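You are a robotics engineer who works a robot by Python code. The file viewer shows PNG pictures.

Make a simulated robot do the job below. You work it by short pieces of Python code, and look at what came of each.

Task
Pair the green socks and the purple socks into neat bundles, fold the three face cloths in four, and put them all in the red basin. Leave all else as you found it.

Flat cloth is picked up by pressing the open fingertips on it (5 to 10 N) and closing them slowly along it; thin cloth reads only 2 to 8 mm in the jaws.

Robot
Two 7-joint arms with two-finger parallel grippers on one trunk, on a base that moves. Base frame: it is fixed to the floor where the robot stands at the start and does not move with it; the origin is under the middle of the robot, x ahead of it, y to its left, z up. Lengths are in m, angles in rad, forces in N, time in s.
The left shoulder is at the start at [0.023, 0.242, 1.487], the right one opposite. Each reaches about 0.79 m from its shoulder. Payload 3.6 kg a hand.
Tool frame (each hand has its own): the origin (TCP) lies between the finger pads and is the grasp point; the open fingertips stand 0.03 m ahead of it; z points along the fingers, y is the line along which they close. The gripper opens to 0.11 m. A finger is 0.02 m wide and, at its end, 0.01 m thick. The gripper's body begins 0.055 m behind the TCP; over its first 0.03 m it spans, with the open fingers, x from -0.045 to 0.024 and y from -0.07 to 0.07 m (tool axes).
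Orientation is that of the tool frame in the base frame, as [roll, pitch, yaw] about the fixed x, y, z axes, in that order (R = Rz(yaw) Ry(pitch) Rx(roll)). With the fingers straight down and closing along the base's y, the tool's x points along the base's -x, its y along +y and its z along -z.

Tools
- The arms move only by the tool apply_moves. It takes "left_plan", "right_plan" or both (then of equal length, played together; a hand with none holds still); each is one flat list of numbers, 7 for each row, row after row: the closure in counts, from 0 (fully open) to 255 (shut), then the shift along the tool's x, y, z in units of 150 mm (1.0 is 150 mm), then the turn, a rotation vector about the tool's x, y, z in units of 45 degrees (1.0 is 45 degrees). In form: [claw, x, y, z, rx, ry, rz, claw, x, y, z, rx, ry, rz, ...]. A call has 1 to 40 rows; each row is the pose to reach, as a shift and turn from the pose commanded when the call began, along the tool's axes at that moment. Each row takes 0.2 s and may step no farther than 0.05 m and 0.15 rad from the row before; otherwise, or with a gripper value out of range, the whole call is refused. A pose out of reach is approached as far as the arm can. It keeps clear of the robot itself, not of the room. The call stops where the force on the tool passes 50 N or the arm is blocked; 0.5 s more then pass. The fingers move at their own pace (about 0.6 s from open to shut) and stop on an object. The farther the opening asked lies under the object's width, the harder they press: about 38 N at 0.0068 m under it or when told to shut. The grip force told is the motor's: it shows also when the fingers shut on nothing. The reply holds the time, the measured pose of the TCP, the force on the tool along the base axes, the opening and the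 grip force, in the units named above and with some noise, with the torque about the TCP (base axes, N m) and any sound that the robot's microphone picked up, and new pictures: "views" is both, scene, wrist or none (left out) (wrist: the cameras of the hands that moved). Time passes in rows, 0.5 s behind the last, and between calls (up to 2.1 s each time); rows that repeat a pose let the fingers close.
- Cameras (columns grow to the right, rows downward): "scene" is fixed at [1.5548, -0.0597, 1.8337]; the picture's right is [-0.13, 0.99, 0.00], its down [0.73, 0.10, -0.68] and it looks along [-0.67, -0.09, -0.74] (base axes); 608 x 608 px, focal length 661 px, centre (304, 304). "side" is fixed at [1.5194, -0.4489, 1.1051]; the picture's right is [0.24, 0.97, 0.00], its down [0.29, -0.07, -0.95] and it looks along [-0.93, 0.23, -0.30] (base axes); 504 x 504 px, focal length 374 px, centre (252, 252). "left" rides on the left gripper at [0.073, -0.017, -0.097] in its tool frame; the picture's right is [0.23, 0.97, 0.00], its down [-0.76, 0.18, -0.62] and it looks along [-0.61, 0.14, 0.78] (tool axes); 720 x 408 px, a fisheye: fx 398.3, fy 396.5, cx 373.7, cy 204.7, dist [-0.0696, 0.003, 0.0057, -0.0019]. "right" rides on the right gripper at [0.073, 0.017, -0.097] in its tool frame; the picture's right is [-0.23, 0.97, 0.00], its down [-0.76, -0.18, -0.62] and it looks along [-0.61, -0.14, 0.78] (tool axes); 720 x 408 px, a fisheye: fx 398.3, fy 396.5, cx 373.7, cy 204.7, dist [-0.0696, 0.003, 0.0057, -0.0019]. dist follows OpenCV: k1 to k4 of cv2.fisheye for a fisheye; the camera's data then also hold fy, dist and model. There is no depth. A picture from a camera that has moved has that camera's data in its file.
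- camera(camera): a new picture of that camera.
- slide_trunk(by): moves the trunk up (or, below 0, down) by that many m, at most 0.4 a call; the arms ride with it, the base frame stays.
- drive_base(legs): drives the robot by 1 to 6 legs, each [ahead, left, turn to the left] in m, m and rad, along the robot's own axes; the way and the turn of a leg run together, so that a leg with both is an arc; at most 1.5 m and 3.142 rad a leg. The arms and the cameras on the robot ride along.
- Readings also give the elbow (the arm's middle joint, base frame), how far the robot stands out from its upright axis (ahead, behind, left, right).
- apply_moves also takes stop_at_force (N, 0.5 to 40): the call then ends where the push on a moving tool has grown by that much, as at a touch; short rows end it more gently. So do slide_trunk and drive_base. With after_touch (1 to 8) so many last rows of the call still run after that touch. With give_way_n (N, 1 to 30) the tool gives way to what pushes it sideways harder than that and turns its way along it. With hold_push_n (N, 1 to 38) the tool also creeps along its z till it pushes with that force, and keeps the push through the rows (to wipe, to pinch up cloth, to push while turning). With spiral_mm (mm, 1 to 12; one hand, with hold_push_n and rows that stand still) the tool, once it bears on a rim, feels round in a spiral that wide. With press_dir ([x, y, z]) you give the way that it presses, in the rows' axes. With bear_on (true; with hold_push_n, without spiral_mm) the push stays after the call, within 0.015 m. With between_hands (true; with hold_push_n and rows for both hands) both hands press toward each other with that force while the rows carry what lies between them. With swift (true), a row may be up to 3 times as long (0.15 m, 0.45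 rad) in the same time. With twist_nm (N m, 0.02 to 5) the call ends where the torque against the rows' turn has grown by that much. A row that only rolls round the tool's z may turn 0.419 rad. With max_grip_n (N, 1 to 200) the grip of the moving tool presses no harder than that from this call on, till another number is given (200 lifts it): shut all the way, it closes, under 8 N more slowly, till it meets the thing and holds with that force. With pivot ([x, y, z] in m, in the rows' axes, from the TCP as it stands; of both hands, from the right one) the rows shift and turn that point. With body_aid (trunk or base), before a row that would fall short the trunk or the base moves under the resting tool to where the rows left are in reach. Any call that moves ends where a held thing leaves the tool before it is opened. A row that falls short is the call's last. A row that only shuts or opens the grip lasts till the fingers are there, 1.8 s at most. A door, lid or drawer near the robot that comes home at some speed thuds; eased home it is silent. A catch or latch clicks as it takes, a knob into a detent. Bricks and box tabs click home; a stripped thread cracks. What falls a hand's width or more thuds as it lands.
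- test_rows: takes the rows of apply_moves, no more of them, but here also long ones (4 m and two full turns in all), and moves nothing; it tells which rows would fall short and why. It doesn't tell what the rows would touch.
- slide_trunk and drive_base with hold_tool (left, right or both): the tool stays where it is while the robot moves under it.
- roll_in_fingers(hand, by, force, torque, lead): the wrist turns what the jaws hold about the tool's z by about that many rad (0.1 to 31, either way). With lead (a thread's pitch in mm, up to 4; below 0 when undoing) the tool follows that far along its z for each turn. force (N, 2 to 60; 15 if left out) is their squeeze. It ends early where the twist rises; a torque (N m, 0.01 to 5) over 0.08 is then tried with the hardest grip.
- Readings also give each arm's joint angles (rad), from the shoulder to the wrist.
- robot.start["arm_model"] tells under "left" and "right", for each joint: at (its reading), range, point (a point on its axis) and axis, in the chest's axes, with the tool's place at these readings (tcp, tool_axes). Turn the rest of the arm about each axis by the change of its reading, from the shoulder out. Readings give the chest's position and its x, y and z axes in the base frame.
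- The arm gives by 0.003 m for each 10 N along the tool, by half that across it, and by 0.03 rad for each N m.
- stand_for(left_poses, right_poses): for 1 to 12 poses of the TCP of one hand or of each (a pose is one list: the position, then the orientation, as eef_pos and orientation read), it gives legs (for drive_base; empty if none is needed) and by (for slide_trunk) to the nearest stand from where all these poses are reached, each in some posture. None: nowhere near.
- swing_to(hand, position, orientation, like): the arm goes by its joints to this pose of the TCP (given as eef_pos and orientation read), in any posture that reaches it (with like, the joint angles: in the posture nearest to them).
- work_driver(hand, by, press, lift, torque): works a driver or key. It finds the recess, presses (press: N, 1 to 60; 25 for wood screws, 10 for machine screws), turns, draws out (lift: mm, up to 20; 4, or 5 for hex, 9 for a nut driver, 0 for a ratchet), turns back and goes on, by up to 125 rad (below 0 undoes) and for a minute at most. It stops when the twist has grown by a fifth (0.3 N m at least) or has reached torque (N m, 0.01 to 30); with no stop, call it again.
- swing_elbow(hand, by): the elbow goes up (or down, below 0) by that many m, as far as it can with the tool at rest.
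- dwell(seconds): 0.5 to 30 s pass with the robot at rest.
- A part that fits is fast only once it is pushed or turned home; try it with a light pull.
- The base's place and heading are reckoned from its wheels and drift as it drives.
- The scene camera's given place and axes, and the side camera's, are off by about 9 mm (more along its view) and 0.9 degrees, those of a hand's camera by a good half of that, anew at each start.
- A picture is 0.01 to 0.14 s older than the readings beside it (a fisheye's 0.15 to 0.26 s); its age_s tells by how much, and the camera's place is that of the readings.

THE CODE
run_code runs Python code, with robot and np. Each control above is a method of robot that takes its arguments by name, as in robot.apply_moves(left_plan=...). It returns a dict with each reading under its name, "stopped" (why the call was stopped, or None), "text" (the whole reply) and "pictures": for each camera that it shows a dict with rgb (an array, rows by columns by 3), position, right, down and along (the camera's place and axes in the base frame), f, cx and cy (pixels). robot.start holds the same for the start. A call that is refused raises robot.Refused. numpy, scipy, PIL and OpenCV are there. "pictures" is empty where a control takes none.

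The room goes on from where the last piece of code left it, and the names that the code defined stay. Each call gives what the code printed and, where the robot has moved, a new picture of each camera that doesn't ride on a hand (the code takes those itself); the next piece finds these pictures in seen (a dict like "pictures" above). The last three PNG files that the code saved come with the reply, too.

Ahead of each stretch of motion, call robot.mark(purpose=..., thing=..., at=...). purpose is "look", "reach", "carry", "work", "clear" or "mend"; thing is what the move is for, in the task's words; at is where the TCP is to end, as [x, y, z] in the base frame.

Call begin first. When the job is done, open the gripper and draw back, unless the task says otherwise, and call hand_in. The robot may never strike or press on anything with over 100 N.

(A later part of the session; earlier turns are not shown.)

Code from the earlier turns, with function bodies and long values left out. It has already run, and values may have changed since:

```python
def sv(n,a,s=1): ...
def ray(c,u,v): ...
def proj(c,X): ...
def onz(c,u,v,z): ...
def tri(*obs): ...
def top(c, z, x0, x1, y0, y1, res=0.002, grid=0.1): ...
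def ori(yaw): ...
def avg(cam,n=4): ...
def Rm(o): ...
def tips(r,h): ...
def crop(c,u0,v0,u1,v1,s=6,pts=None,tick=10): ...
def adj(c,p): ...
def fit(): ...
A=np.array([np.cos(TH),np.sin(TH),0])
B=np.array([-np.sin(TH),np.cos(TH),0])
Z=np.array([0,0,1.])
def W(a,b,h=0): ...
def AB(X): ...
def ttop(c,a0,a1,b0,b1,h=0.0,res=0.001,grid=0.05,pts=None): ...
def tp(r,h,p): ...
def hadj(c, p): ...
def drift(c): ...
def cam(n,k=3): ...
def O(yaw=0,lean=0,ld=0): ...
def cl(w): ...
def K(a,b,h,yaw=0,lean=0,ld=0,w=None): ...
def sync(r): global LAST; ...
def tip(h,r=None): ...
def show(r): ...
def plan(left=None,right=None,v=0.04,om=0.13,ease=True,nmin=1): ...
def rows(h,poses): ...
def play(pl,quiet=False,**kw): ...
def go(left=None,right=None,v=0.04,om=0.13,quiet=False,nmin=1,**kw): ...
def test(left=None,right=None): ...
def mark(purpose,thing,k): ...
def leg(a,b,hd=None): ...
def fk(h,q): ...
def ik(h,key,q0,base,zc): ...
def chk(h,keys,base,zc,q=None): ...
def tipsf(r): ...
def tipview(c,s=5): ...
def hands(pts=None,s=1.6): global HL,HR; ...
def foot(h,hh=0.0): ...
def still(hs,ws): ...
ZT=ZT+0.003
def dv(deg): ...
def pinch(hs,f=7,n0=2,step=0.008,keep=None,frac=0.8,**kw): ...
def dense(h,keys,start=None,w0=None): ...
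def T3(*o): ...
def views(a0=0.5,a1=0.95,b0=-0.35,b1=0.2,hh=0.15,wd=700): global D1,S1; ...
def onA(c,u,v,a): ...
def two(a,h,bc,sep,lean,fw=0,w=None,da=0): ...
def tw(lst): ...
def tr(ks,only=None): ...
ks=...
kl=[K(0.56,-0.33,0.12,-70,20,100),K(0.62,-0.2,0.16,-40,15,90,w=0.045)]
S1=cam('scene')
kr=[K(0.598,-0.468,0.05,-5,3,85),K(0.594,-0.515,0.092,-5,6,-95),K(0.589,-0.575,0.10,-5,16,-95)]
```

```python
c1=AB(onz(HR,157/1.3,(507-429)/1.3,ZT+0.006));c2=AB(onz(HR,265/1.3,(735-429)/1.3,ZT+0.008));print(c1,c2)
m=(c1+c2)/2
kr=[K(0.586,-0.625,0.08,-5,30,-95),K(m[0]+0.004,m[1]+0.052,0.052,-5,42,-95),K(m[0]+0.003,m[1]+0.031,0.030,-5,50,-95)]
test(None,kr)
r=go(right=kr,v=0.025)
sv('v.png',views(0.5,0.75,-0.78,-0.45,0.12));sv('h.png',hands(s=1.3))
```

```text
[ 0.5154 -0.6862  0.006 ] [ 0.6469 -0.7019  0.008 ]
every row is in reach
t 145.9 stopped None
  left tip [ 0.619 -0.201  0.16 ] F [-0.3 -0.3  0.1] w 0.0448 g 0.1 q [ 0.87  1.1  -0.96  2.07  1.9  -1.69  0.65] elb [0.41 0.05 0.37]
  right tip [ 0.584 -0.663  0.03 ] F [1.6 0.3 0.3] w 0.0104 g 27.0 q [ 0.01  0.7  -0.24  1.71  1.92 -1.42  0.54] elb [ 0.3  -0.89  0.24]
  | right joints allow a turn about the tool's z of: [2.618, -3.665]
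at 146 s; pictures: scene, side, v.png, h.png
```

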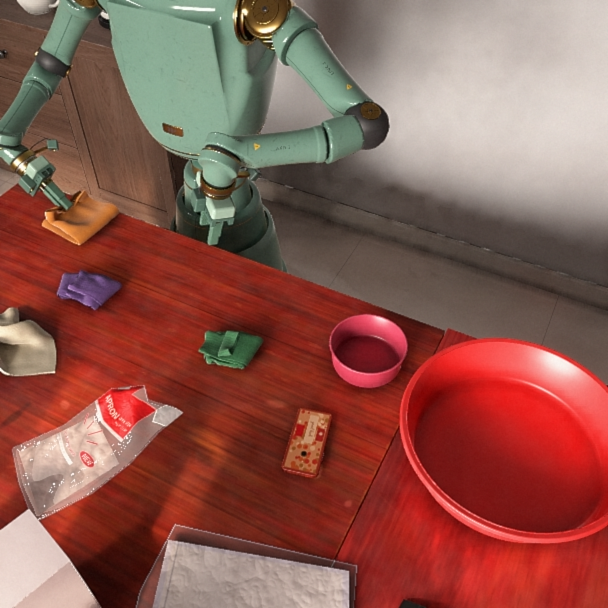

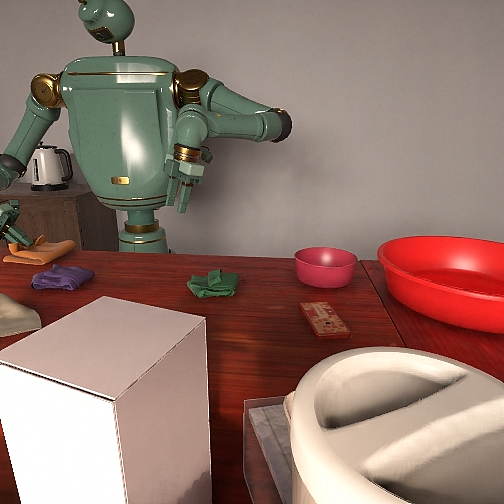

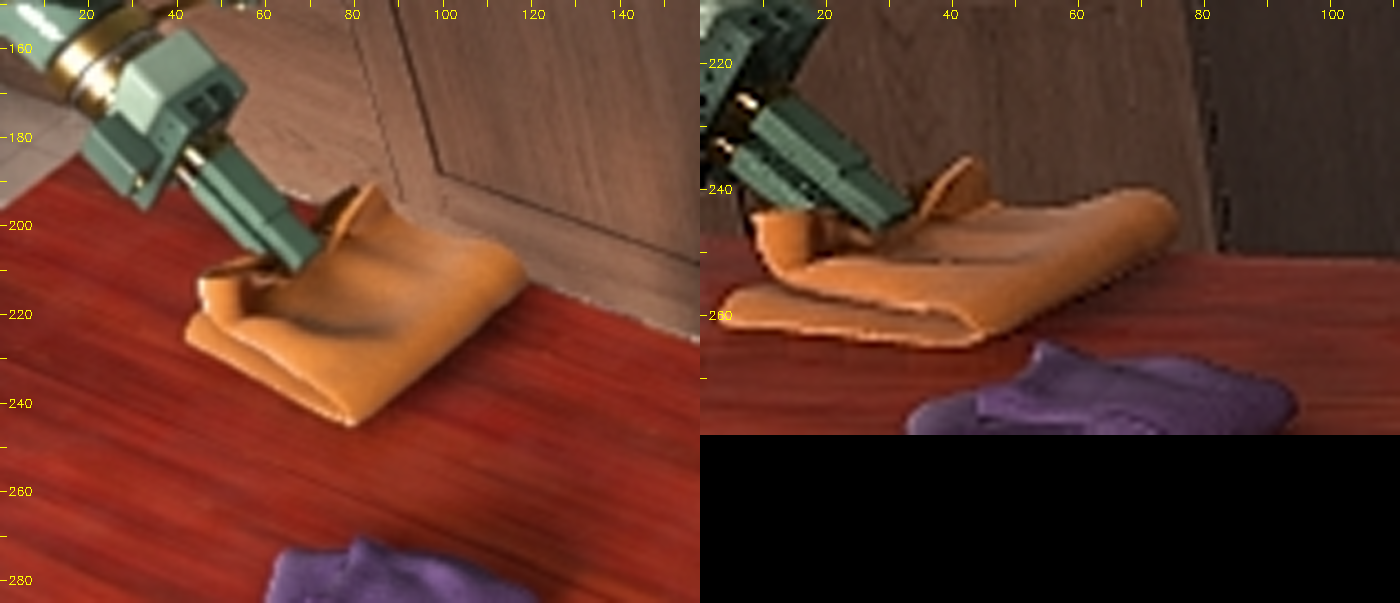

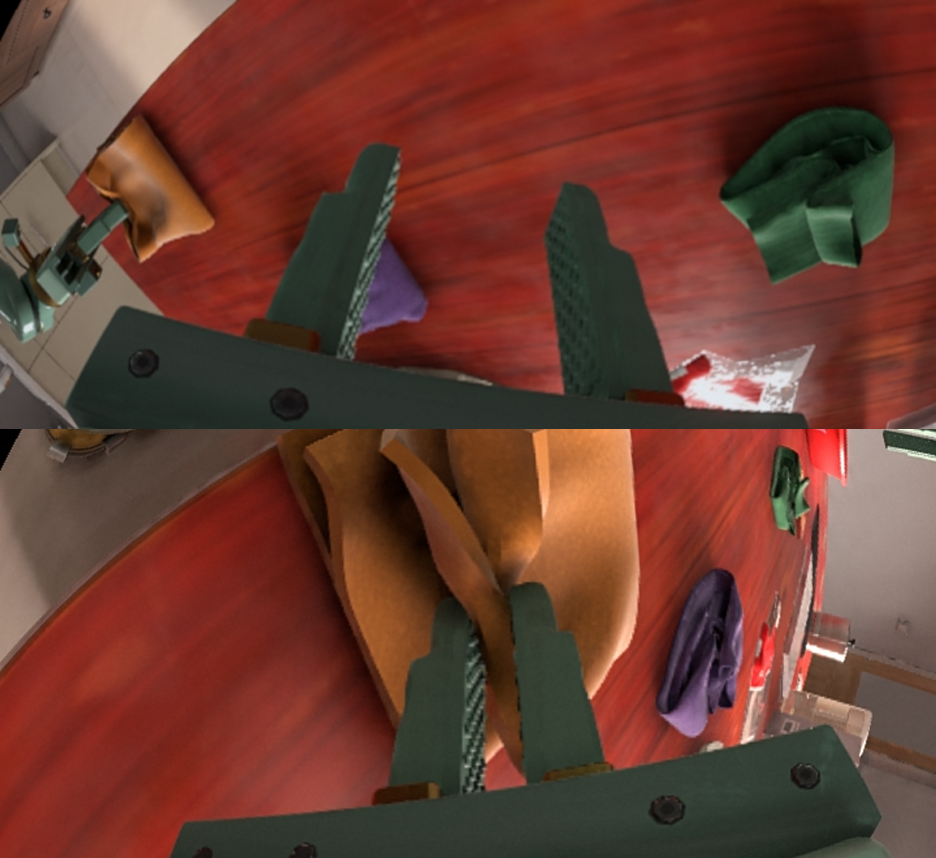

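```python
kr=[K(0.583,-0.668,0.033,-5,50,-95,w=0.026),K(0.581,-0.695,0.032,-5,50,-95,w=0.028),K(0.579,-0.725,0.045,-5,46,-95),K(0.58,-0.735,0.09,-5,30,-95,w=0.04)]
mark('clear','orange face cloth',kr[-1])
r=go(right=kr,v=0.025)
sv('v.png',views(0.5,0.75,-0.78,-0.45,0.12));sv('h.png',hands(s=1.3))
```

```text
t 147.9 stopped None
  left tip [ 0.619 -0.201  0.16 ] F [-0.2 -0.3 -0.1] w 0.0448 g 0.1 q [ 0.87  1.1  -0.96  2.06  1.9  -1.69  0.65] elb [0.41 0.05 0.37]
  right tip [ 0.579 -0.735  0.091] F [ 1.   0.1 -0.1] w 0.0411 g 0.1 q [ 0.01  1.01 -0.22  2.02  1.8  -1.49  0.95] elb [ 0.3  -0.96  0.31]
  | right joints allow a turn about the tool's z of: [2.094, -4.014]
at 148 s; pictures: scene, side, v.png, h.png
```

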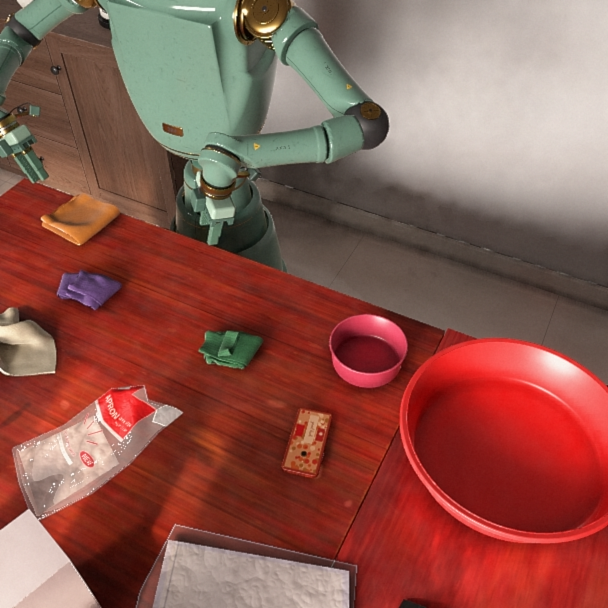

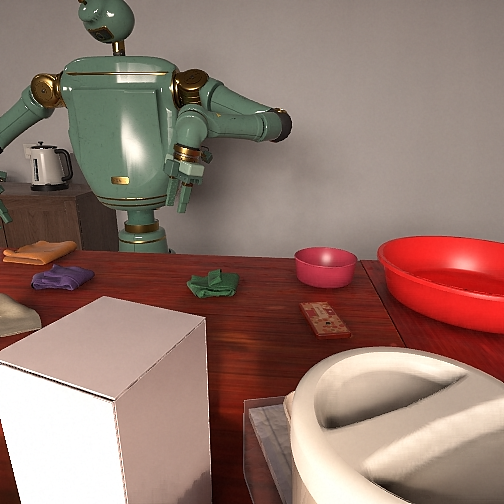

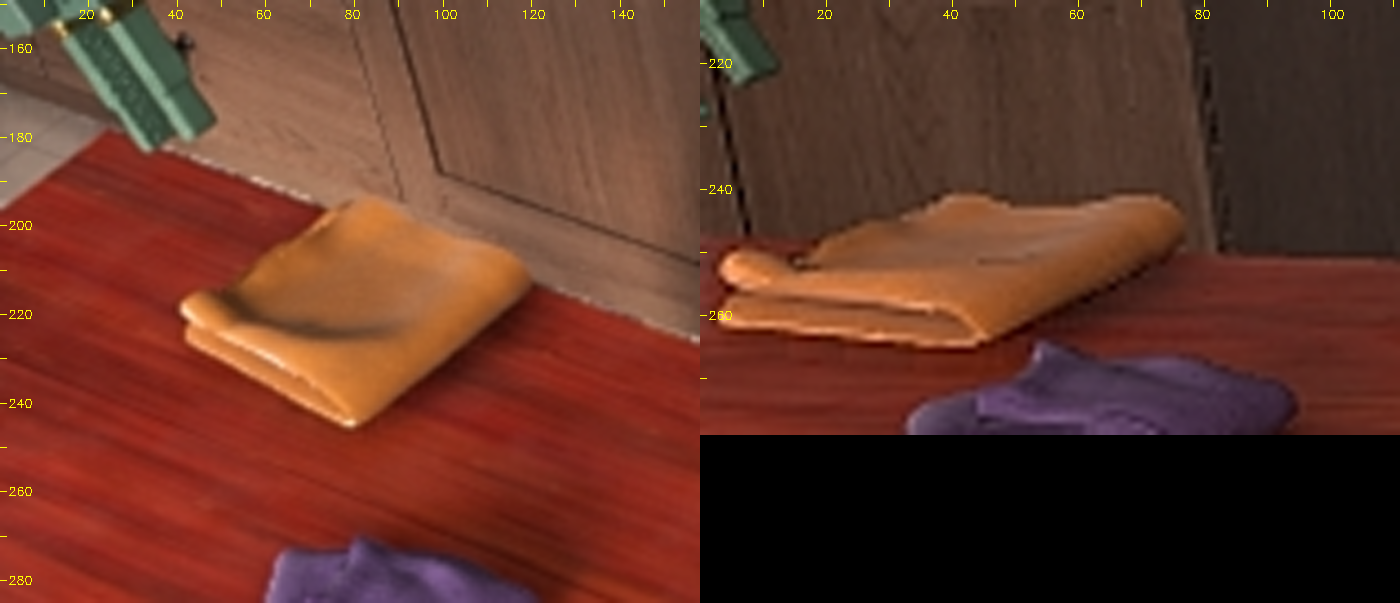

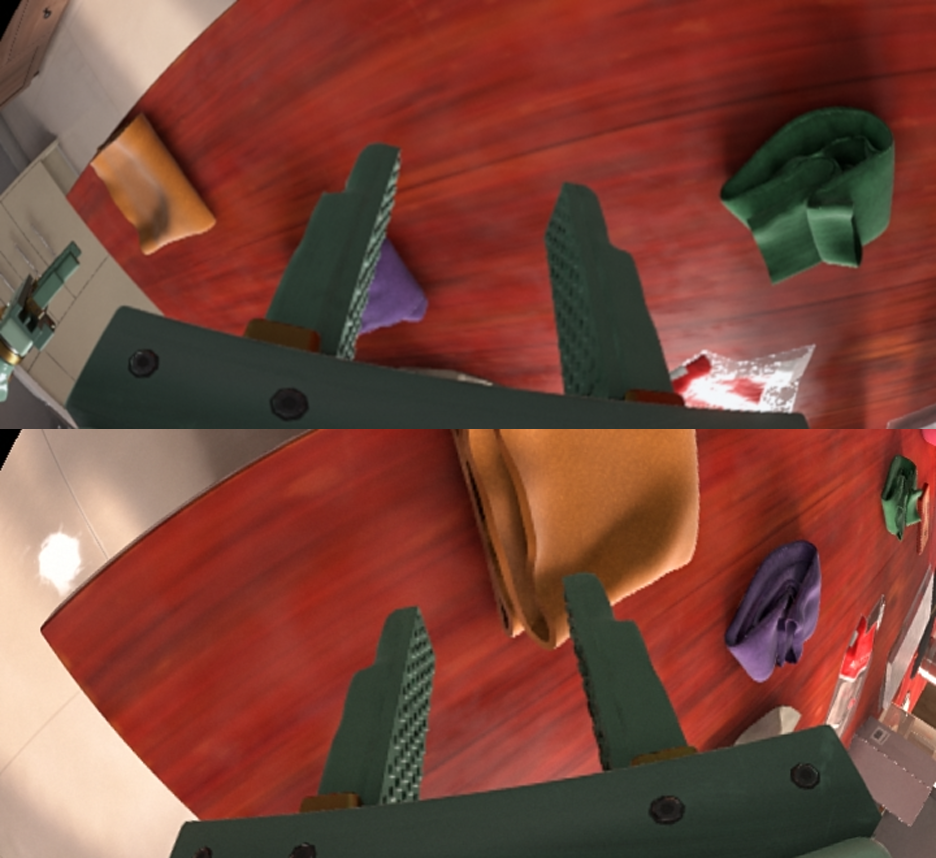

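```python
kr=[K(0.82,-0.76,0.15,0,12,-110,w=0.08),K(0.96,-0.78,0.15,0,8,180,w=0.09)]
mark('reach','teal face cloth',K(1.0,-0.78,0.05))
r=robot.drive_base(legs=[leg(0.355,-0.47)]);sync(r);print(r['stopped'],r['robot x, y, heading'],r['stands out'])
kl=[K(0.84,-0.33,0.16,-25,10,130,w=0.07),K(0.92,-0.48,0.17,-15,10,150,w=0.09)]
test(kl,kr)
r=go(kl,kr)
sv('h.png',hands(s=1.8))
HL1,HR1=HL,HR
```

```text
None [0.1803, -0.5631, -0.343] [0.45, 0.32, 0.58, 0.58]
every row is in reach
t 152.8 stopped None
  left tip [ 0.92 -0.48  0.17] F [ 0.1 -0.1 -0.1] w 0.0907 g 0.1 q [ 1.28  0.09 -1.22  1.19  1.59 -1.86  1.33] elb [ 0.71 -0.23  0.37]
  right tip [ 0.96  -0.78   0.149] F [-0.2  0.2  0.1] w 0.0899 g 0.2 q [ 1.04  0.53 -0.7   1.2   1.48 -2.    1.  ] elb [ 0.65 -0.85  0.33]
  | left joints allow a turn about the tool's z of: [4.189, -1.571]
  | right joints allow a turn about the tool's z of: [1.92, -4.014]
at 153 s; pictures: scene, side, h.png
```

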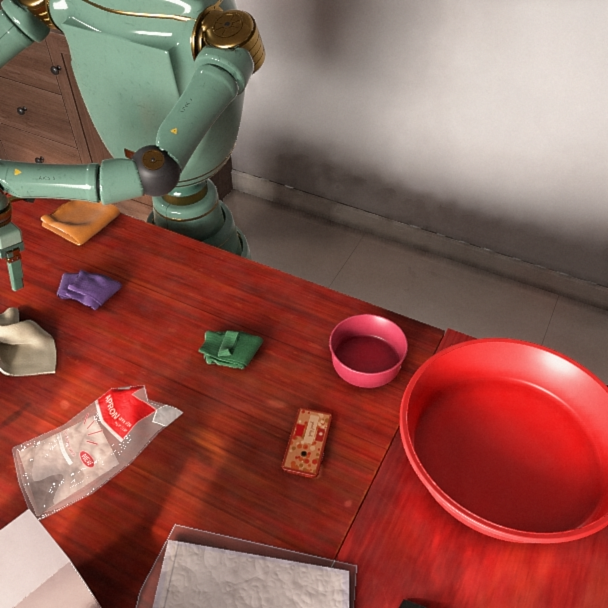

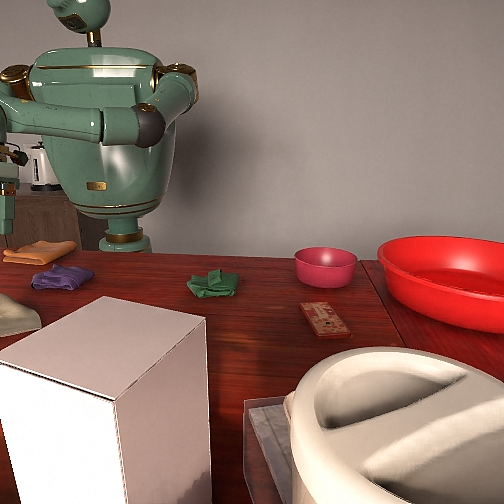

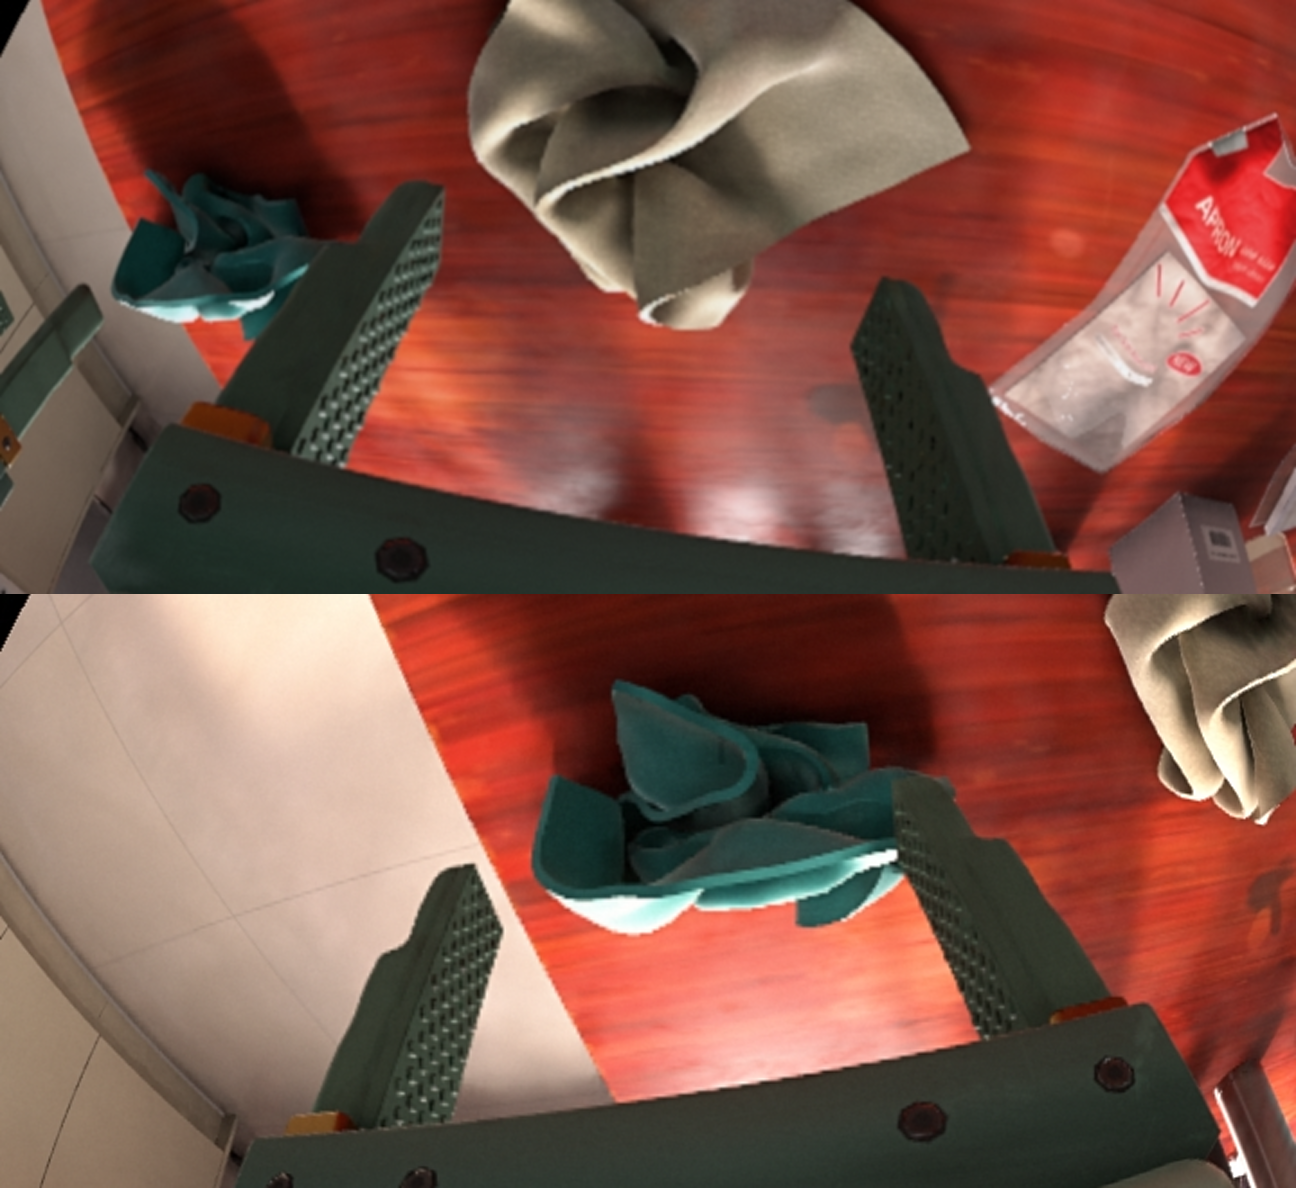

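```python
def gam(a,g=0.6): return (255*(a/255.)**g).astype(np.uint8)
HL1=cam('left',6);HR1=cam('right',6)
sv('a.png',gam(crop(HR1,285,35,545,200,5)))
sv('b.png',gam(crop(HL1,50,80,200,200,8)))
s=1.8
for n,a,b in[('up',(617,683),(148,170)),('right',(555,777),(140,218)),('near-left',(866,723),(296,199)),('far',(797,926),(245,340))]:
    print(n,T3((HR1,a[0]/s,(a[1]-594)/s),(HL1,b[0]/s,b[1]/s)))
```

```text
up (array([ 0.969, -0.804,  0.014]), array([0.004, 0.004]))
right (array([ 1.006, -0.841,  0.009]), array([0.005, 0.005]))
near-left (array([ 1.014, -0.708, -0.001]), array([0.005, 0.005]))
far (array([ 1.08 , -0.754,  0.046]), array([0.005, 0.005]))
at 153 s; pictures: a.png, b.png
```

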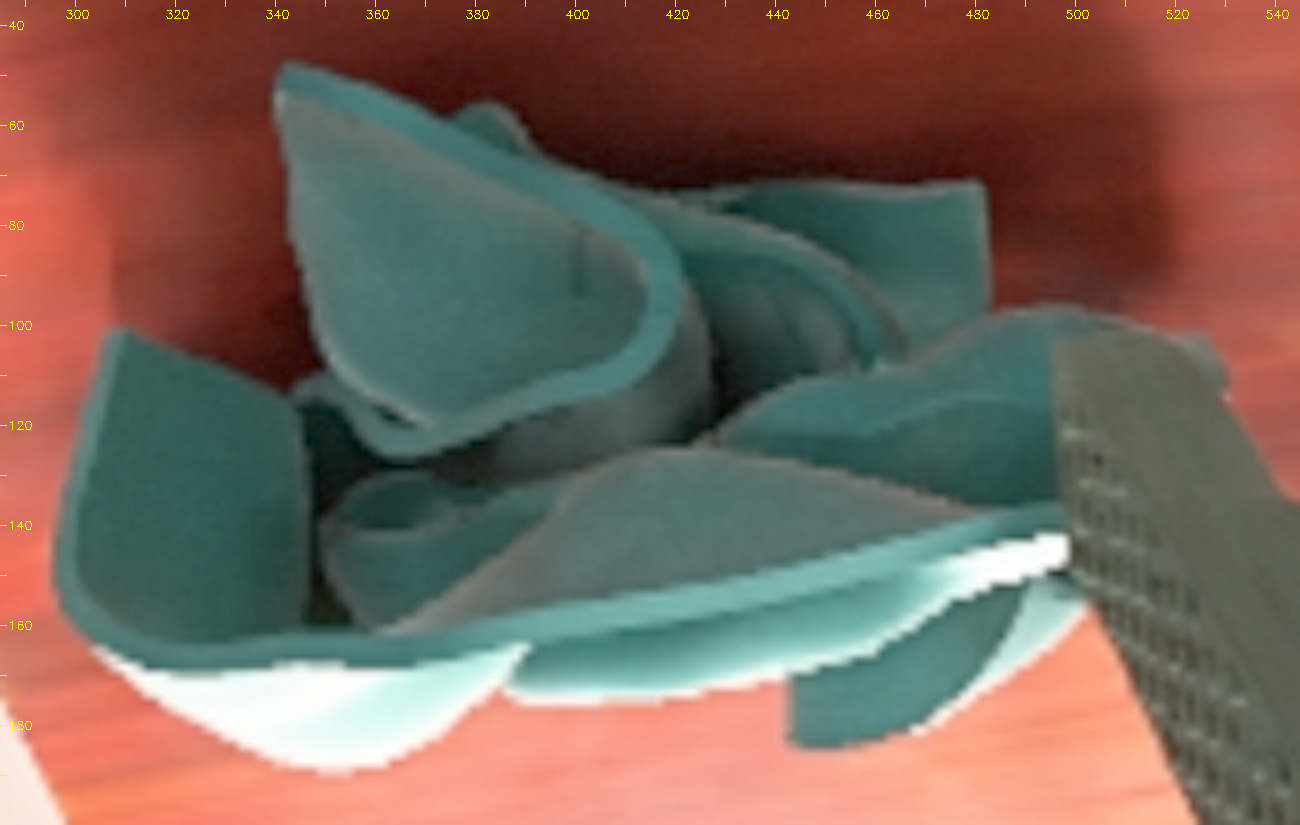

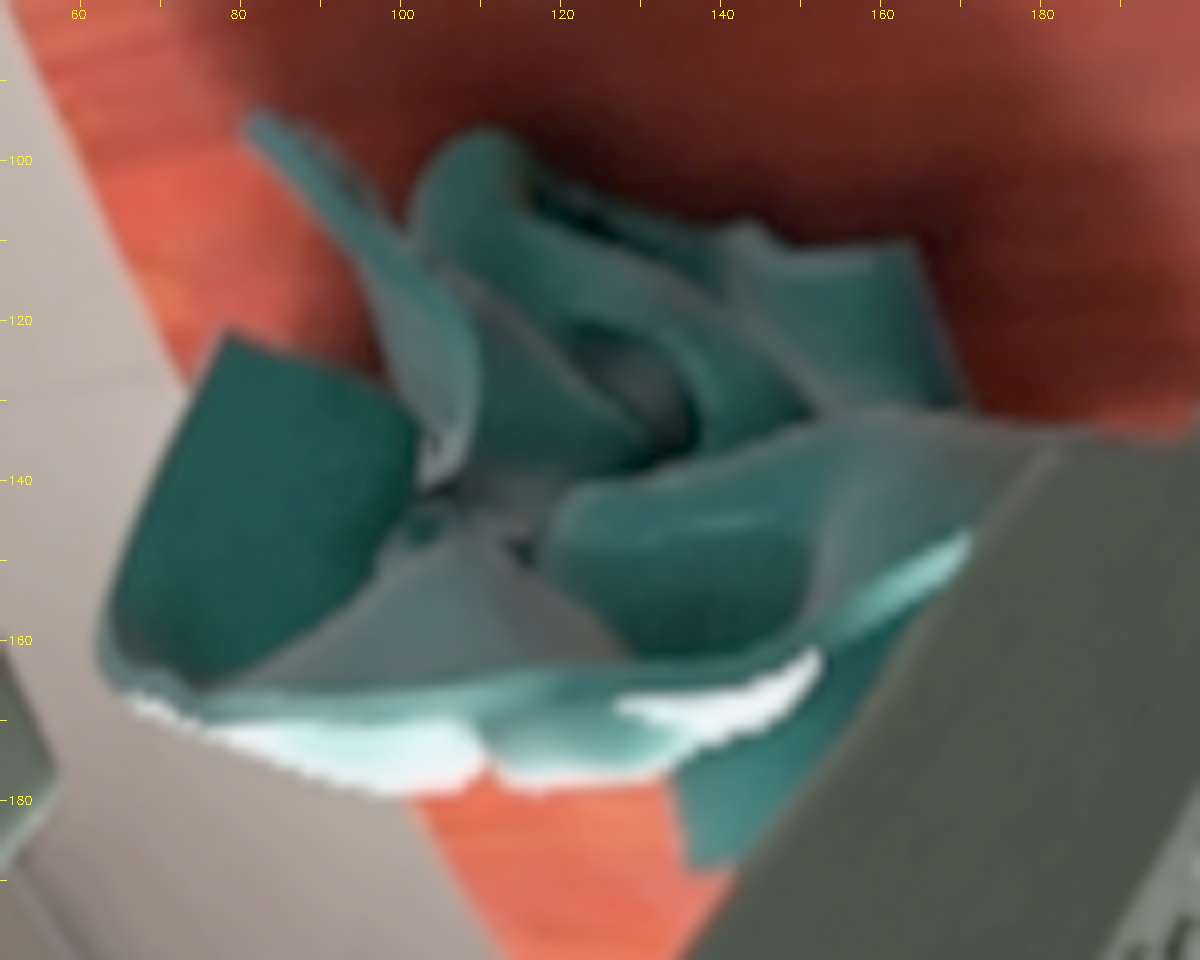

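```python
def shift(c,da,db,dh=0):
    c=dict(c);c['position']=c['position']+da*A+db*B+dh*Z;return c
HLs=shift(HL1,0.009,-0.004)
for n,a,b in[('up tip',(341,50),(82,95)),('up hem bend',(417,92),(109,121)),('up hem 2',(365,124),(106,139)),('bump',(383,57),(111,97)),('R tip',(308,101),(79,121.5)),('R hem',(298,157),(63,162)),('R low',(344,114),(101,131)),
   ('NL tip',(481,71),(164,110)),('NL hem',(440,71),(144,108)),('ridge',(390,163),(111,170)),('far',(443,183),(136,188)),('wall',(425,125),(119,144))]:
    print(n,T3((HR1,*a),(HLs,*b)))
print(AB(onz(HR1,481,71,ZT+0.004)),AB(onz(HR1,483,97,ZT+0.004)),AB(onz(HR1,440,71,ZT+0.004)))
sv('a.png',gam(ttop(HR1,0.92,1.16,-0.9,-0.62,0.01,0.0003,0.02)))
```

```text
up tip (array([ 0.973, -0.805,  0.015]), array([0., 0.]))
up hem bend (array([ 1.004, -0.761,  0.033]), array([0.004, 0.004]))
up hem 2 (array([ 1.04 , -0.804,  0.011]), array([0.001, 0.001]))
bump (array([ 0.992, -0.779, -0.002]), array([0.001, 0.001]))
R tip (array([ 1.011, -0.842,  0.008]), array([0., 0.]))
R hem (array([ 1.032, -0.851,  0.052]), array([0.002, 0.002]))
R low (array([ 1.035, -0.82 , -0.   ]), array([0.001, 0.001]))
NL tip (array([ 1.015, -0.708,  0.002]), array([0.001, 0.001]))
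NL hem (array([ 1.014, -0.739, -0.004]), array([0.001, 0.001]))
ridge (array([ 1.063, -0.79 ,  0.037]), array([0.001, 0.001]))
far (array([ 1.082, -0.753,  0.047]), array([0.002, 0.002]))
wall (array([ 1.032, -0.759,  0.035]), array([0.003, 0.003]))
[ 1.0156 -0.7081  0.004 ] [ 1.0397 -0.7082  0.004 ] [ 1.0103 -0.7398  0.004 ]
at 153 s; pictures: a.png
```

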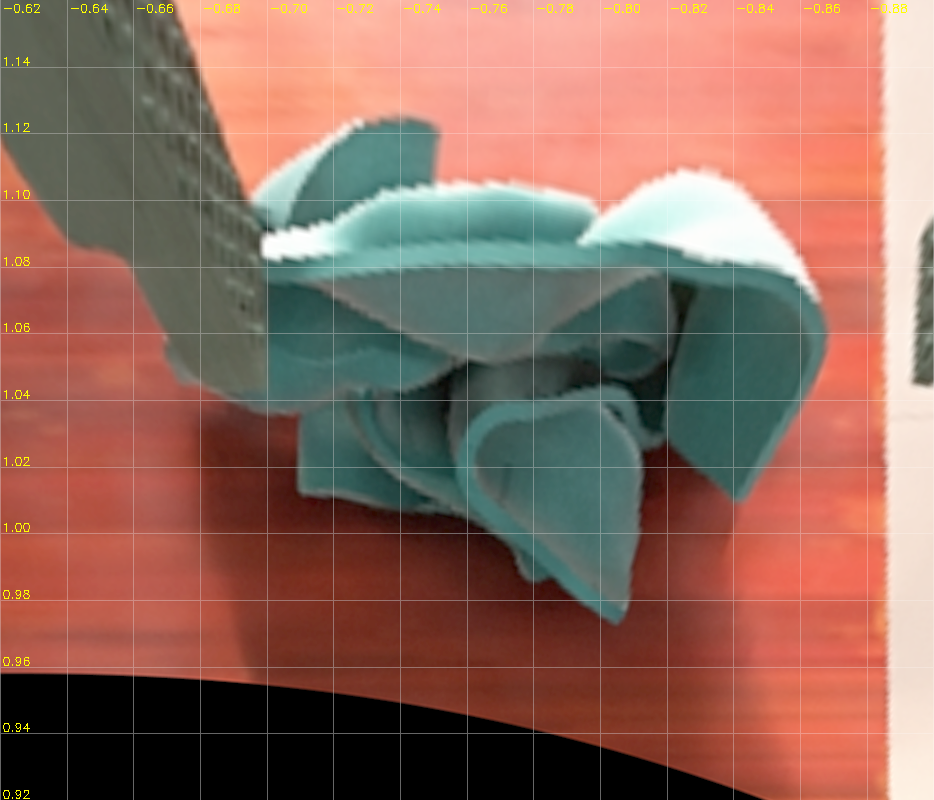

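```python
kr=[K(0.97,-0.795,0.12,60,14,195,w=0.06),K(0.979,-0.804,0.06,115,18,205,w=0.044)]
test(None,kr+[K(0.979,-0.804,0.007,115,18,205),K(0.992,-0.798,0.0,115,18,205)])
mark('reach','teal face cloth',K(0.979,-0.804,0.007,115,18,205))
r=go(right=kr)
sv('h.png',gam(hands(foot('right',0.008),s=1.7),0.7))
```

```text
every row is in reach
t 156.7 stopped None
  left tip [ 0.92 -0.48  0.17] F [ 0.  -0.1 -0.2] w 0.0907 g 0.0 q [ 1.28  0.09 -1.22  1.19  1.59 -1.86  1.33] elb [ 0.71 -0.23  0.37]
  right tip [ 0.979 -0.804  0.06 ] F [0.3 0.  0. ] w 0.044 g 0.1 q [ 0.93  0.56 -0.73  0.99  1.35 -1.42 -1.44] elb [ 0.63 -0.86  0.31]
  | right joints allow a turn about the tool's z of: [4.538, -1.571]
at 157 s; pictures: scene, side, h.png
```

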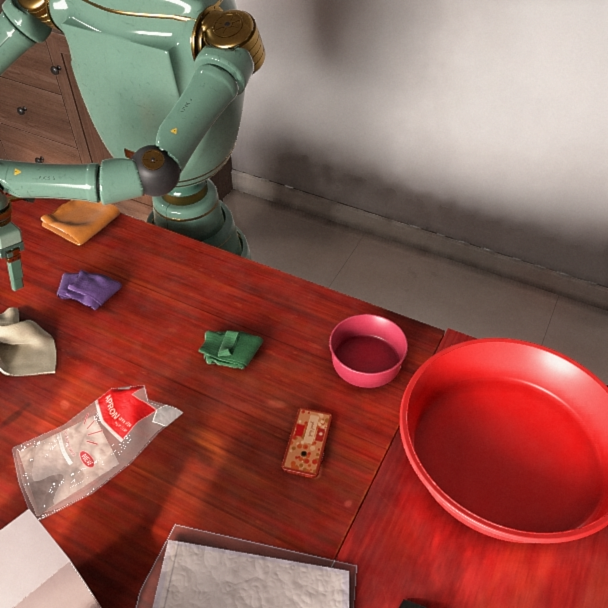

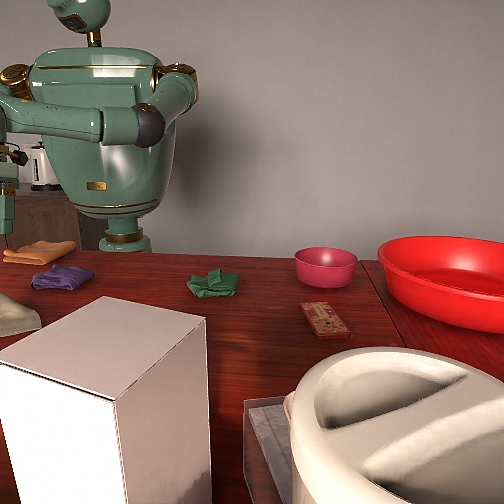

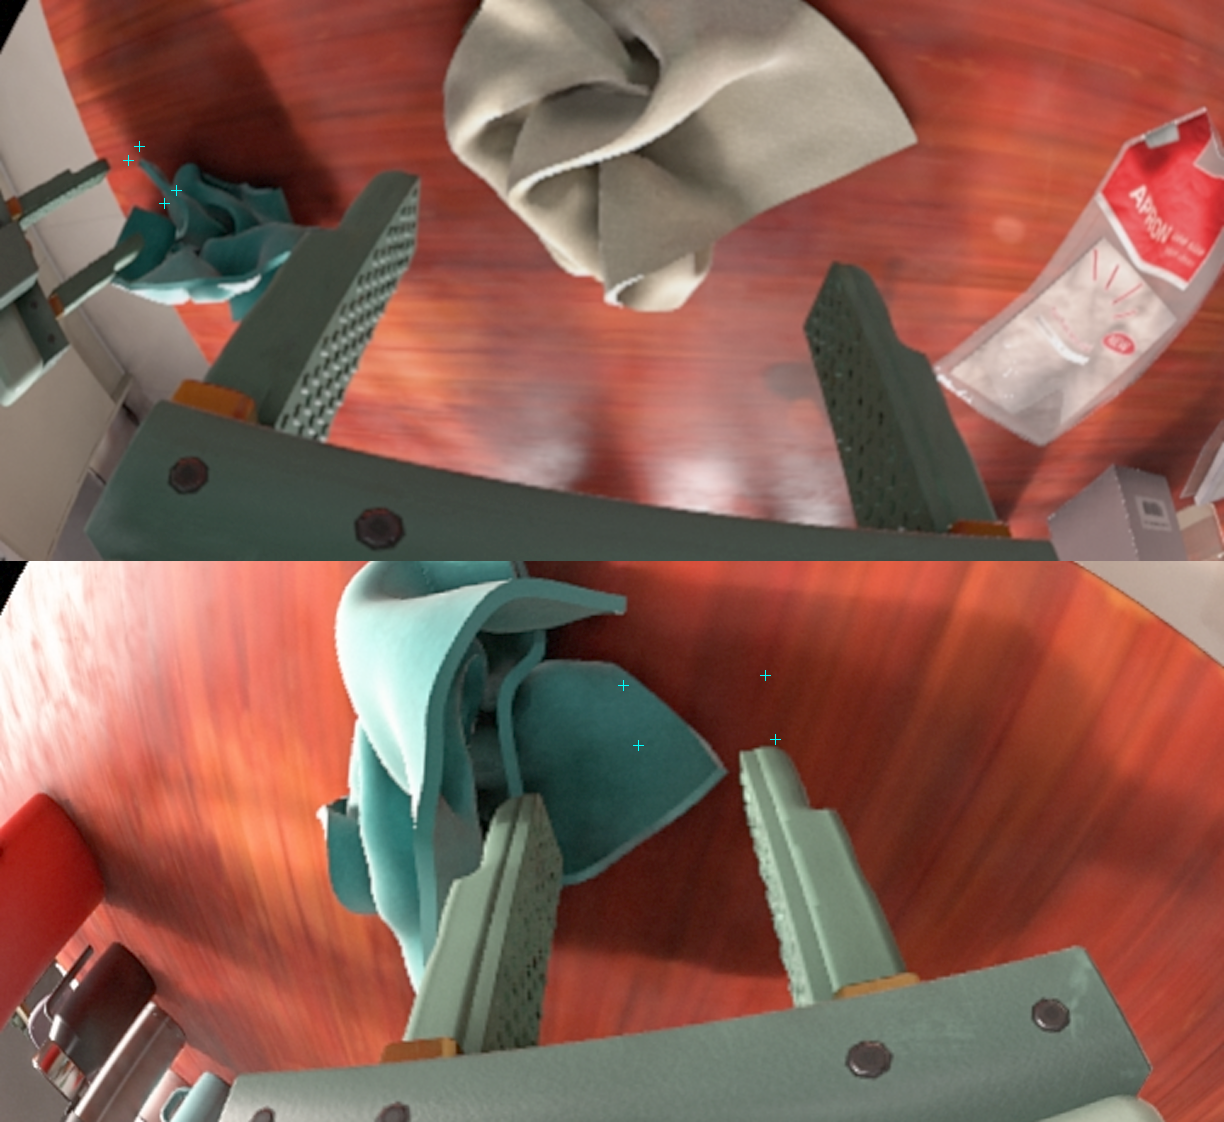

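```python
s=1.7
print('tip',T3((HR1,341,50),(HR,726/s,(771-561)/s)))
print('R',T3((HR1,308,101),(HR,626/s,(604-561)/s)))
print('bend',T3((HR1,412,85),(HR,565/s,(884-561)/s)))
print(AB(onz(HR,612/s,(664-561)/s,ZT+0.004)),[AB(p).round(3) for p in foot('right')])
```

```text
tip (array([ 0.966, -0.803,  0.032]), array([0., 0.]))
R (array([ 1.002, -0.837,  0.026]), array([0., 0.]))
bend (array([ 0.995, -0.763,  0.05 ]), array([0.002, 0.002]))
[ 1.0082 -0.8079  0.004 ] [array([ 0.994, -0.786,  0.   ]), array([ 1.002, -0.804,  0.   ]), array([ 0.956, -0.804,  0.   ]), array([ 0.965, -0.822,  0.   ])]
at 157 s; pictures: none, as the robot has not moved
```

```python
kr=[K(0.977,-0.798,0.04,110,16,200,w=0.046),K(0.977,-0.798,0.014,110,16,200,w=0.046)]
test(None,kr+[K(0.992,-0.793,0.006,110,16,200)])
r=go(right=kr,v=0.02,stop_at_force=5)
sv('h.png',gam(hands(s=1.7),0.7))
```

```text
every row is in reach
t 158.9 stopped None
  left tip [ 0.92 -0.48  0.17] F [ 0.   0.  -0.2] w 0.0907 g 0.2 q [ 1.28  0.09 -1.22  1.19  1.59 -1.86  1.33] elb [ 0.71 -0.23  0.37]
  right tip [ 0.977 -0.799  0.014] F [-0.1  0.2  0.2] w 0.047 g 0.1 q [ 0.93  0.47 -0.76  0.83  1.25 -1.31 -1.43] elb [ 0.64 -0.84  0.3 ]
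  | right joints allow a turn about the tool's z of: [5.236, -1.571]
at 159 s; pictures: scene, side, h.png
```

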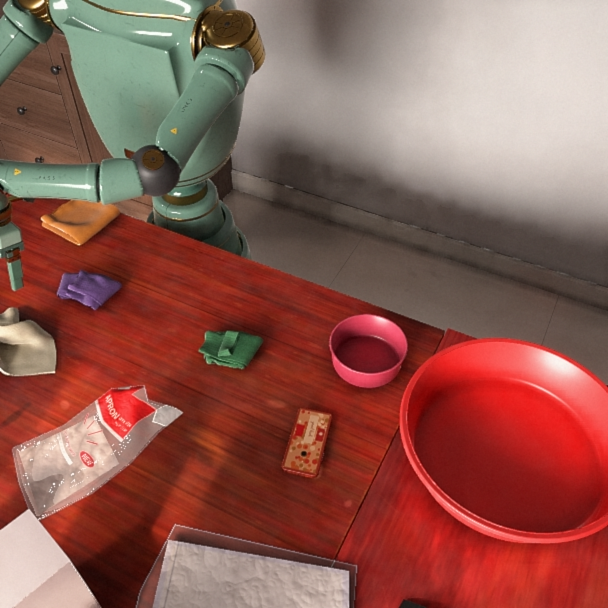

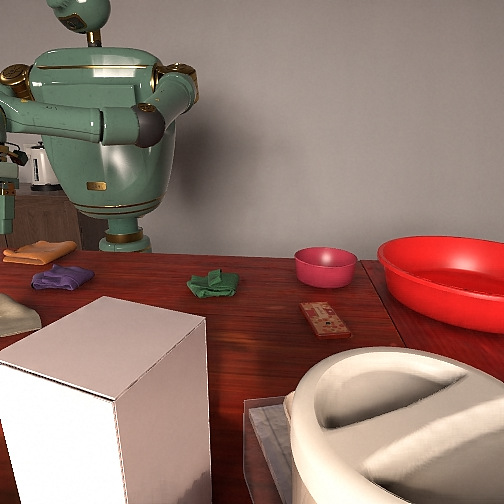

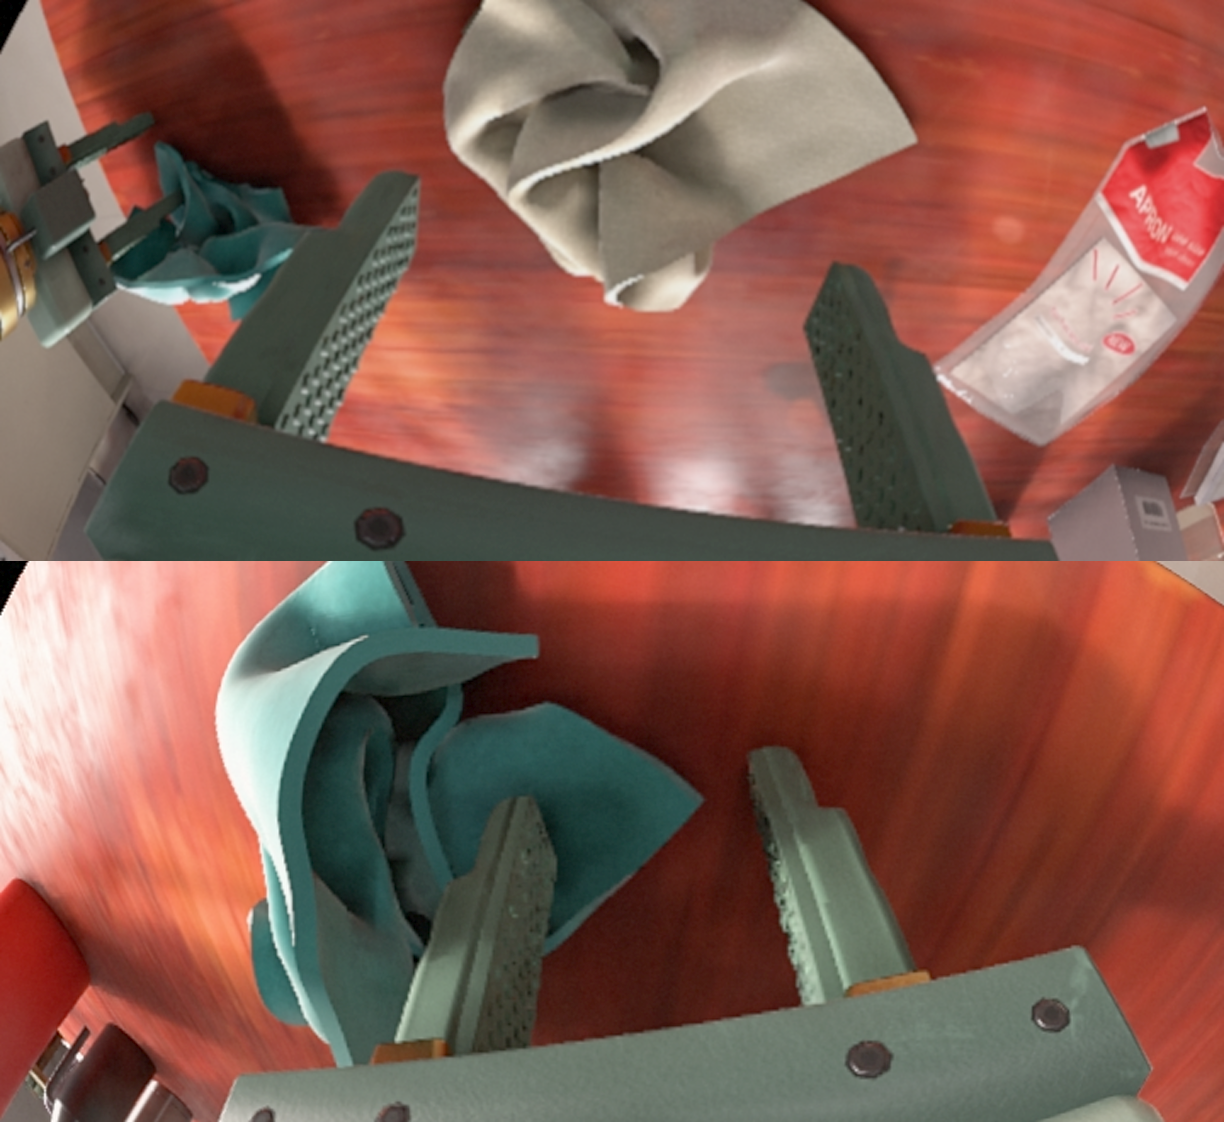

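```python
r=pinch(['right'],f=6,n0=3,keep={'right':20},frac=0.5,max_grip_n=30)
sv('h.png',gam(hands(s=1.7),0.7)[561:])
```

```text
t 161.1 stopped None
  left tip [ 0.92 -0.48  0.17] F [-0.2  0.3 -0.2] w 0.0907 g 0.2 q [ 1.28  0.09 -1.22  1.19  1.59 -1.86  1.33] elb [ 0.71 -0.23  0.37]
  right tip [ 0.99  -0.794  0.009] F [-1.  -0.2  2.8] w 0.0026 g 38.2 q [ 0.98  0.4  -0.76  0.67  1.24 -1.25 -1.51] elb [ 0.66 -0.82  0.31]
  | right joints allow a turn about the tool's z of: [4.712, -1.396]
at 161 s; pictures: scene, side, h.png
```

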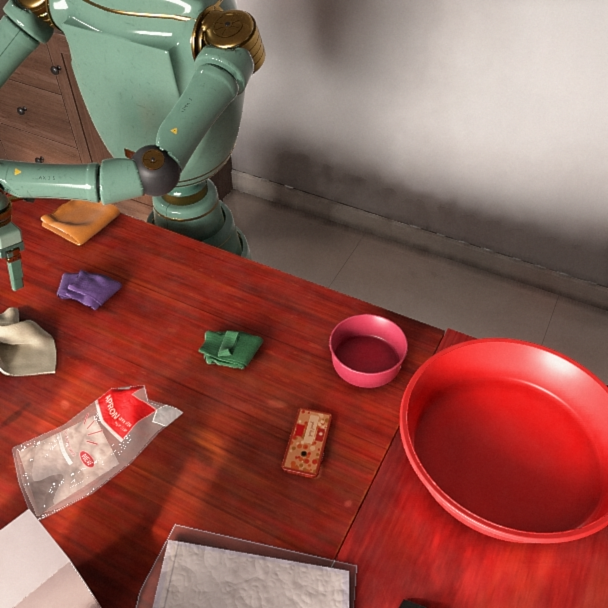

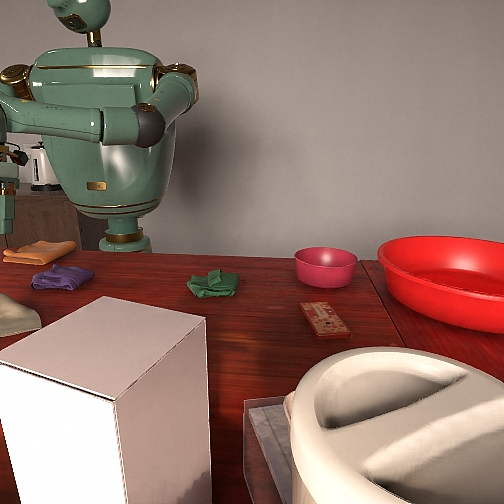

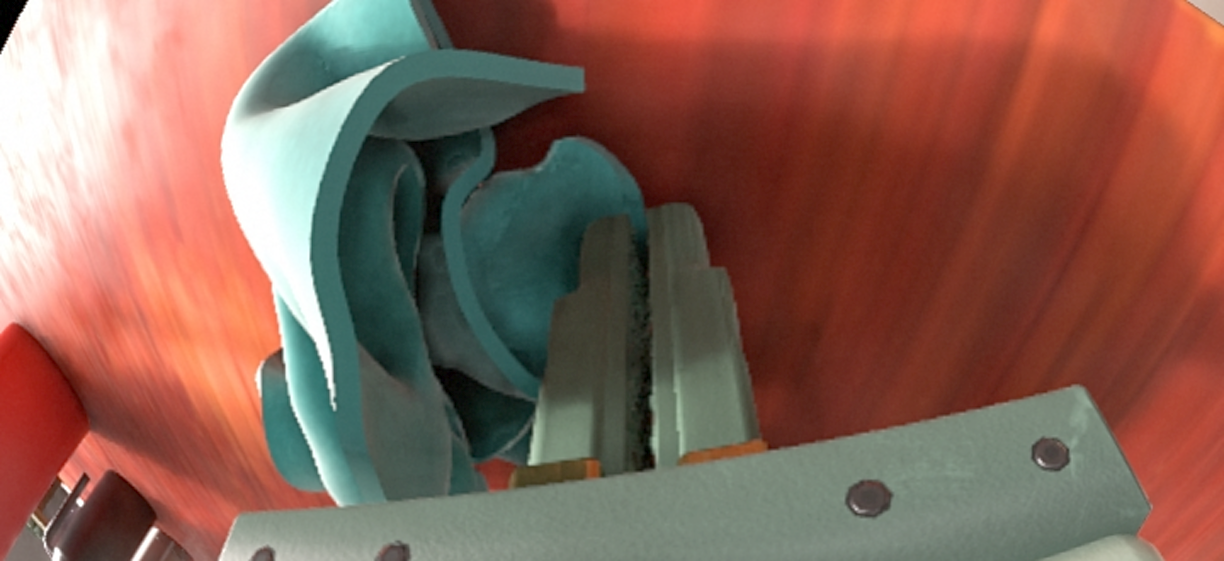

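```python
kr=[K(0.975,-0.785,0.09,106,18,215),K(0.92,-0.75,0.21,98,34,250),K(0.86,-0.70,0.31,90,50,-90)]
kl=[K(0.86,-0.38,0.16,-45,20,110),K(0.80,-0.27,0.12,-90,40,90,w=0.05)]
test(kl,kr)
mark('carry','teal face cloth',K(0.66,-0.47,0.43,90,50,-90))
r=go(kl,kr,v=0.035)
r=robot.slide_trunk(by=0.12);sync(r);show(r);print(AB(np.array(r['chest position'])))
sv('h.png',gam(hands(s=1.3),0.7))
```

```text
every row is in reach
t 164.0 stopped None
  left tip [ 0.8   -0.27   0.121] F [-0.9 -0.2  0.1] w 0.0496 g 0.0 q [ 0.62  0.9  -0.72  1.72  2.01 -1.44 -0.72] elb [0.54 0.   0.31]
  right tip [ 0.859 -0.7    0.309] F [1.8 0.4 0. ] w 0.0026 g 38.3 q [ 0.98  0.88 -0.59  1.56  2.49 -1.85 -0.47] elb [ 0.59 -0.94  0.36]
  | left joints allow a turn about the tool's z of: [2.443, -3.84]
  | right joints allow a turn about the tool's z of: [4.014, -3.142]
t 166.3 stopped None
  left tip [ 0.8   -0.271  0.24 ] F [-0.6 -0.3  0. ] w 0.0496 g 0.1 q [ 0.65  0.86 -0.8   1.6   2.04 -1.44 -0.76] elb [ 0.54 -0.01  0.43]
  right tip [ 0.861 -0.7    0.428] F [1.7 0.6 0.2] w 0.0026 g 37.8 q [ 1.02  0.84 -0.7   1.42  2.5  -1.84 -0.55] elb [ 0.59 -0.93  0.5 ]
[ 0.3734 -0.4712  0.6043]
at 169 s; pictures: scene, side, h.png
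```

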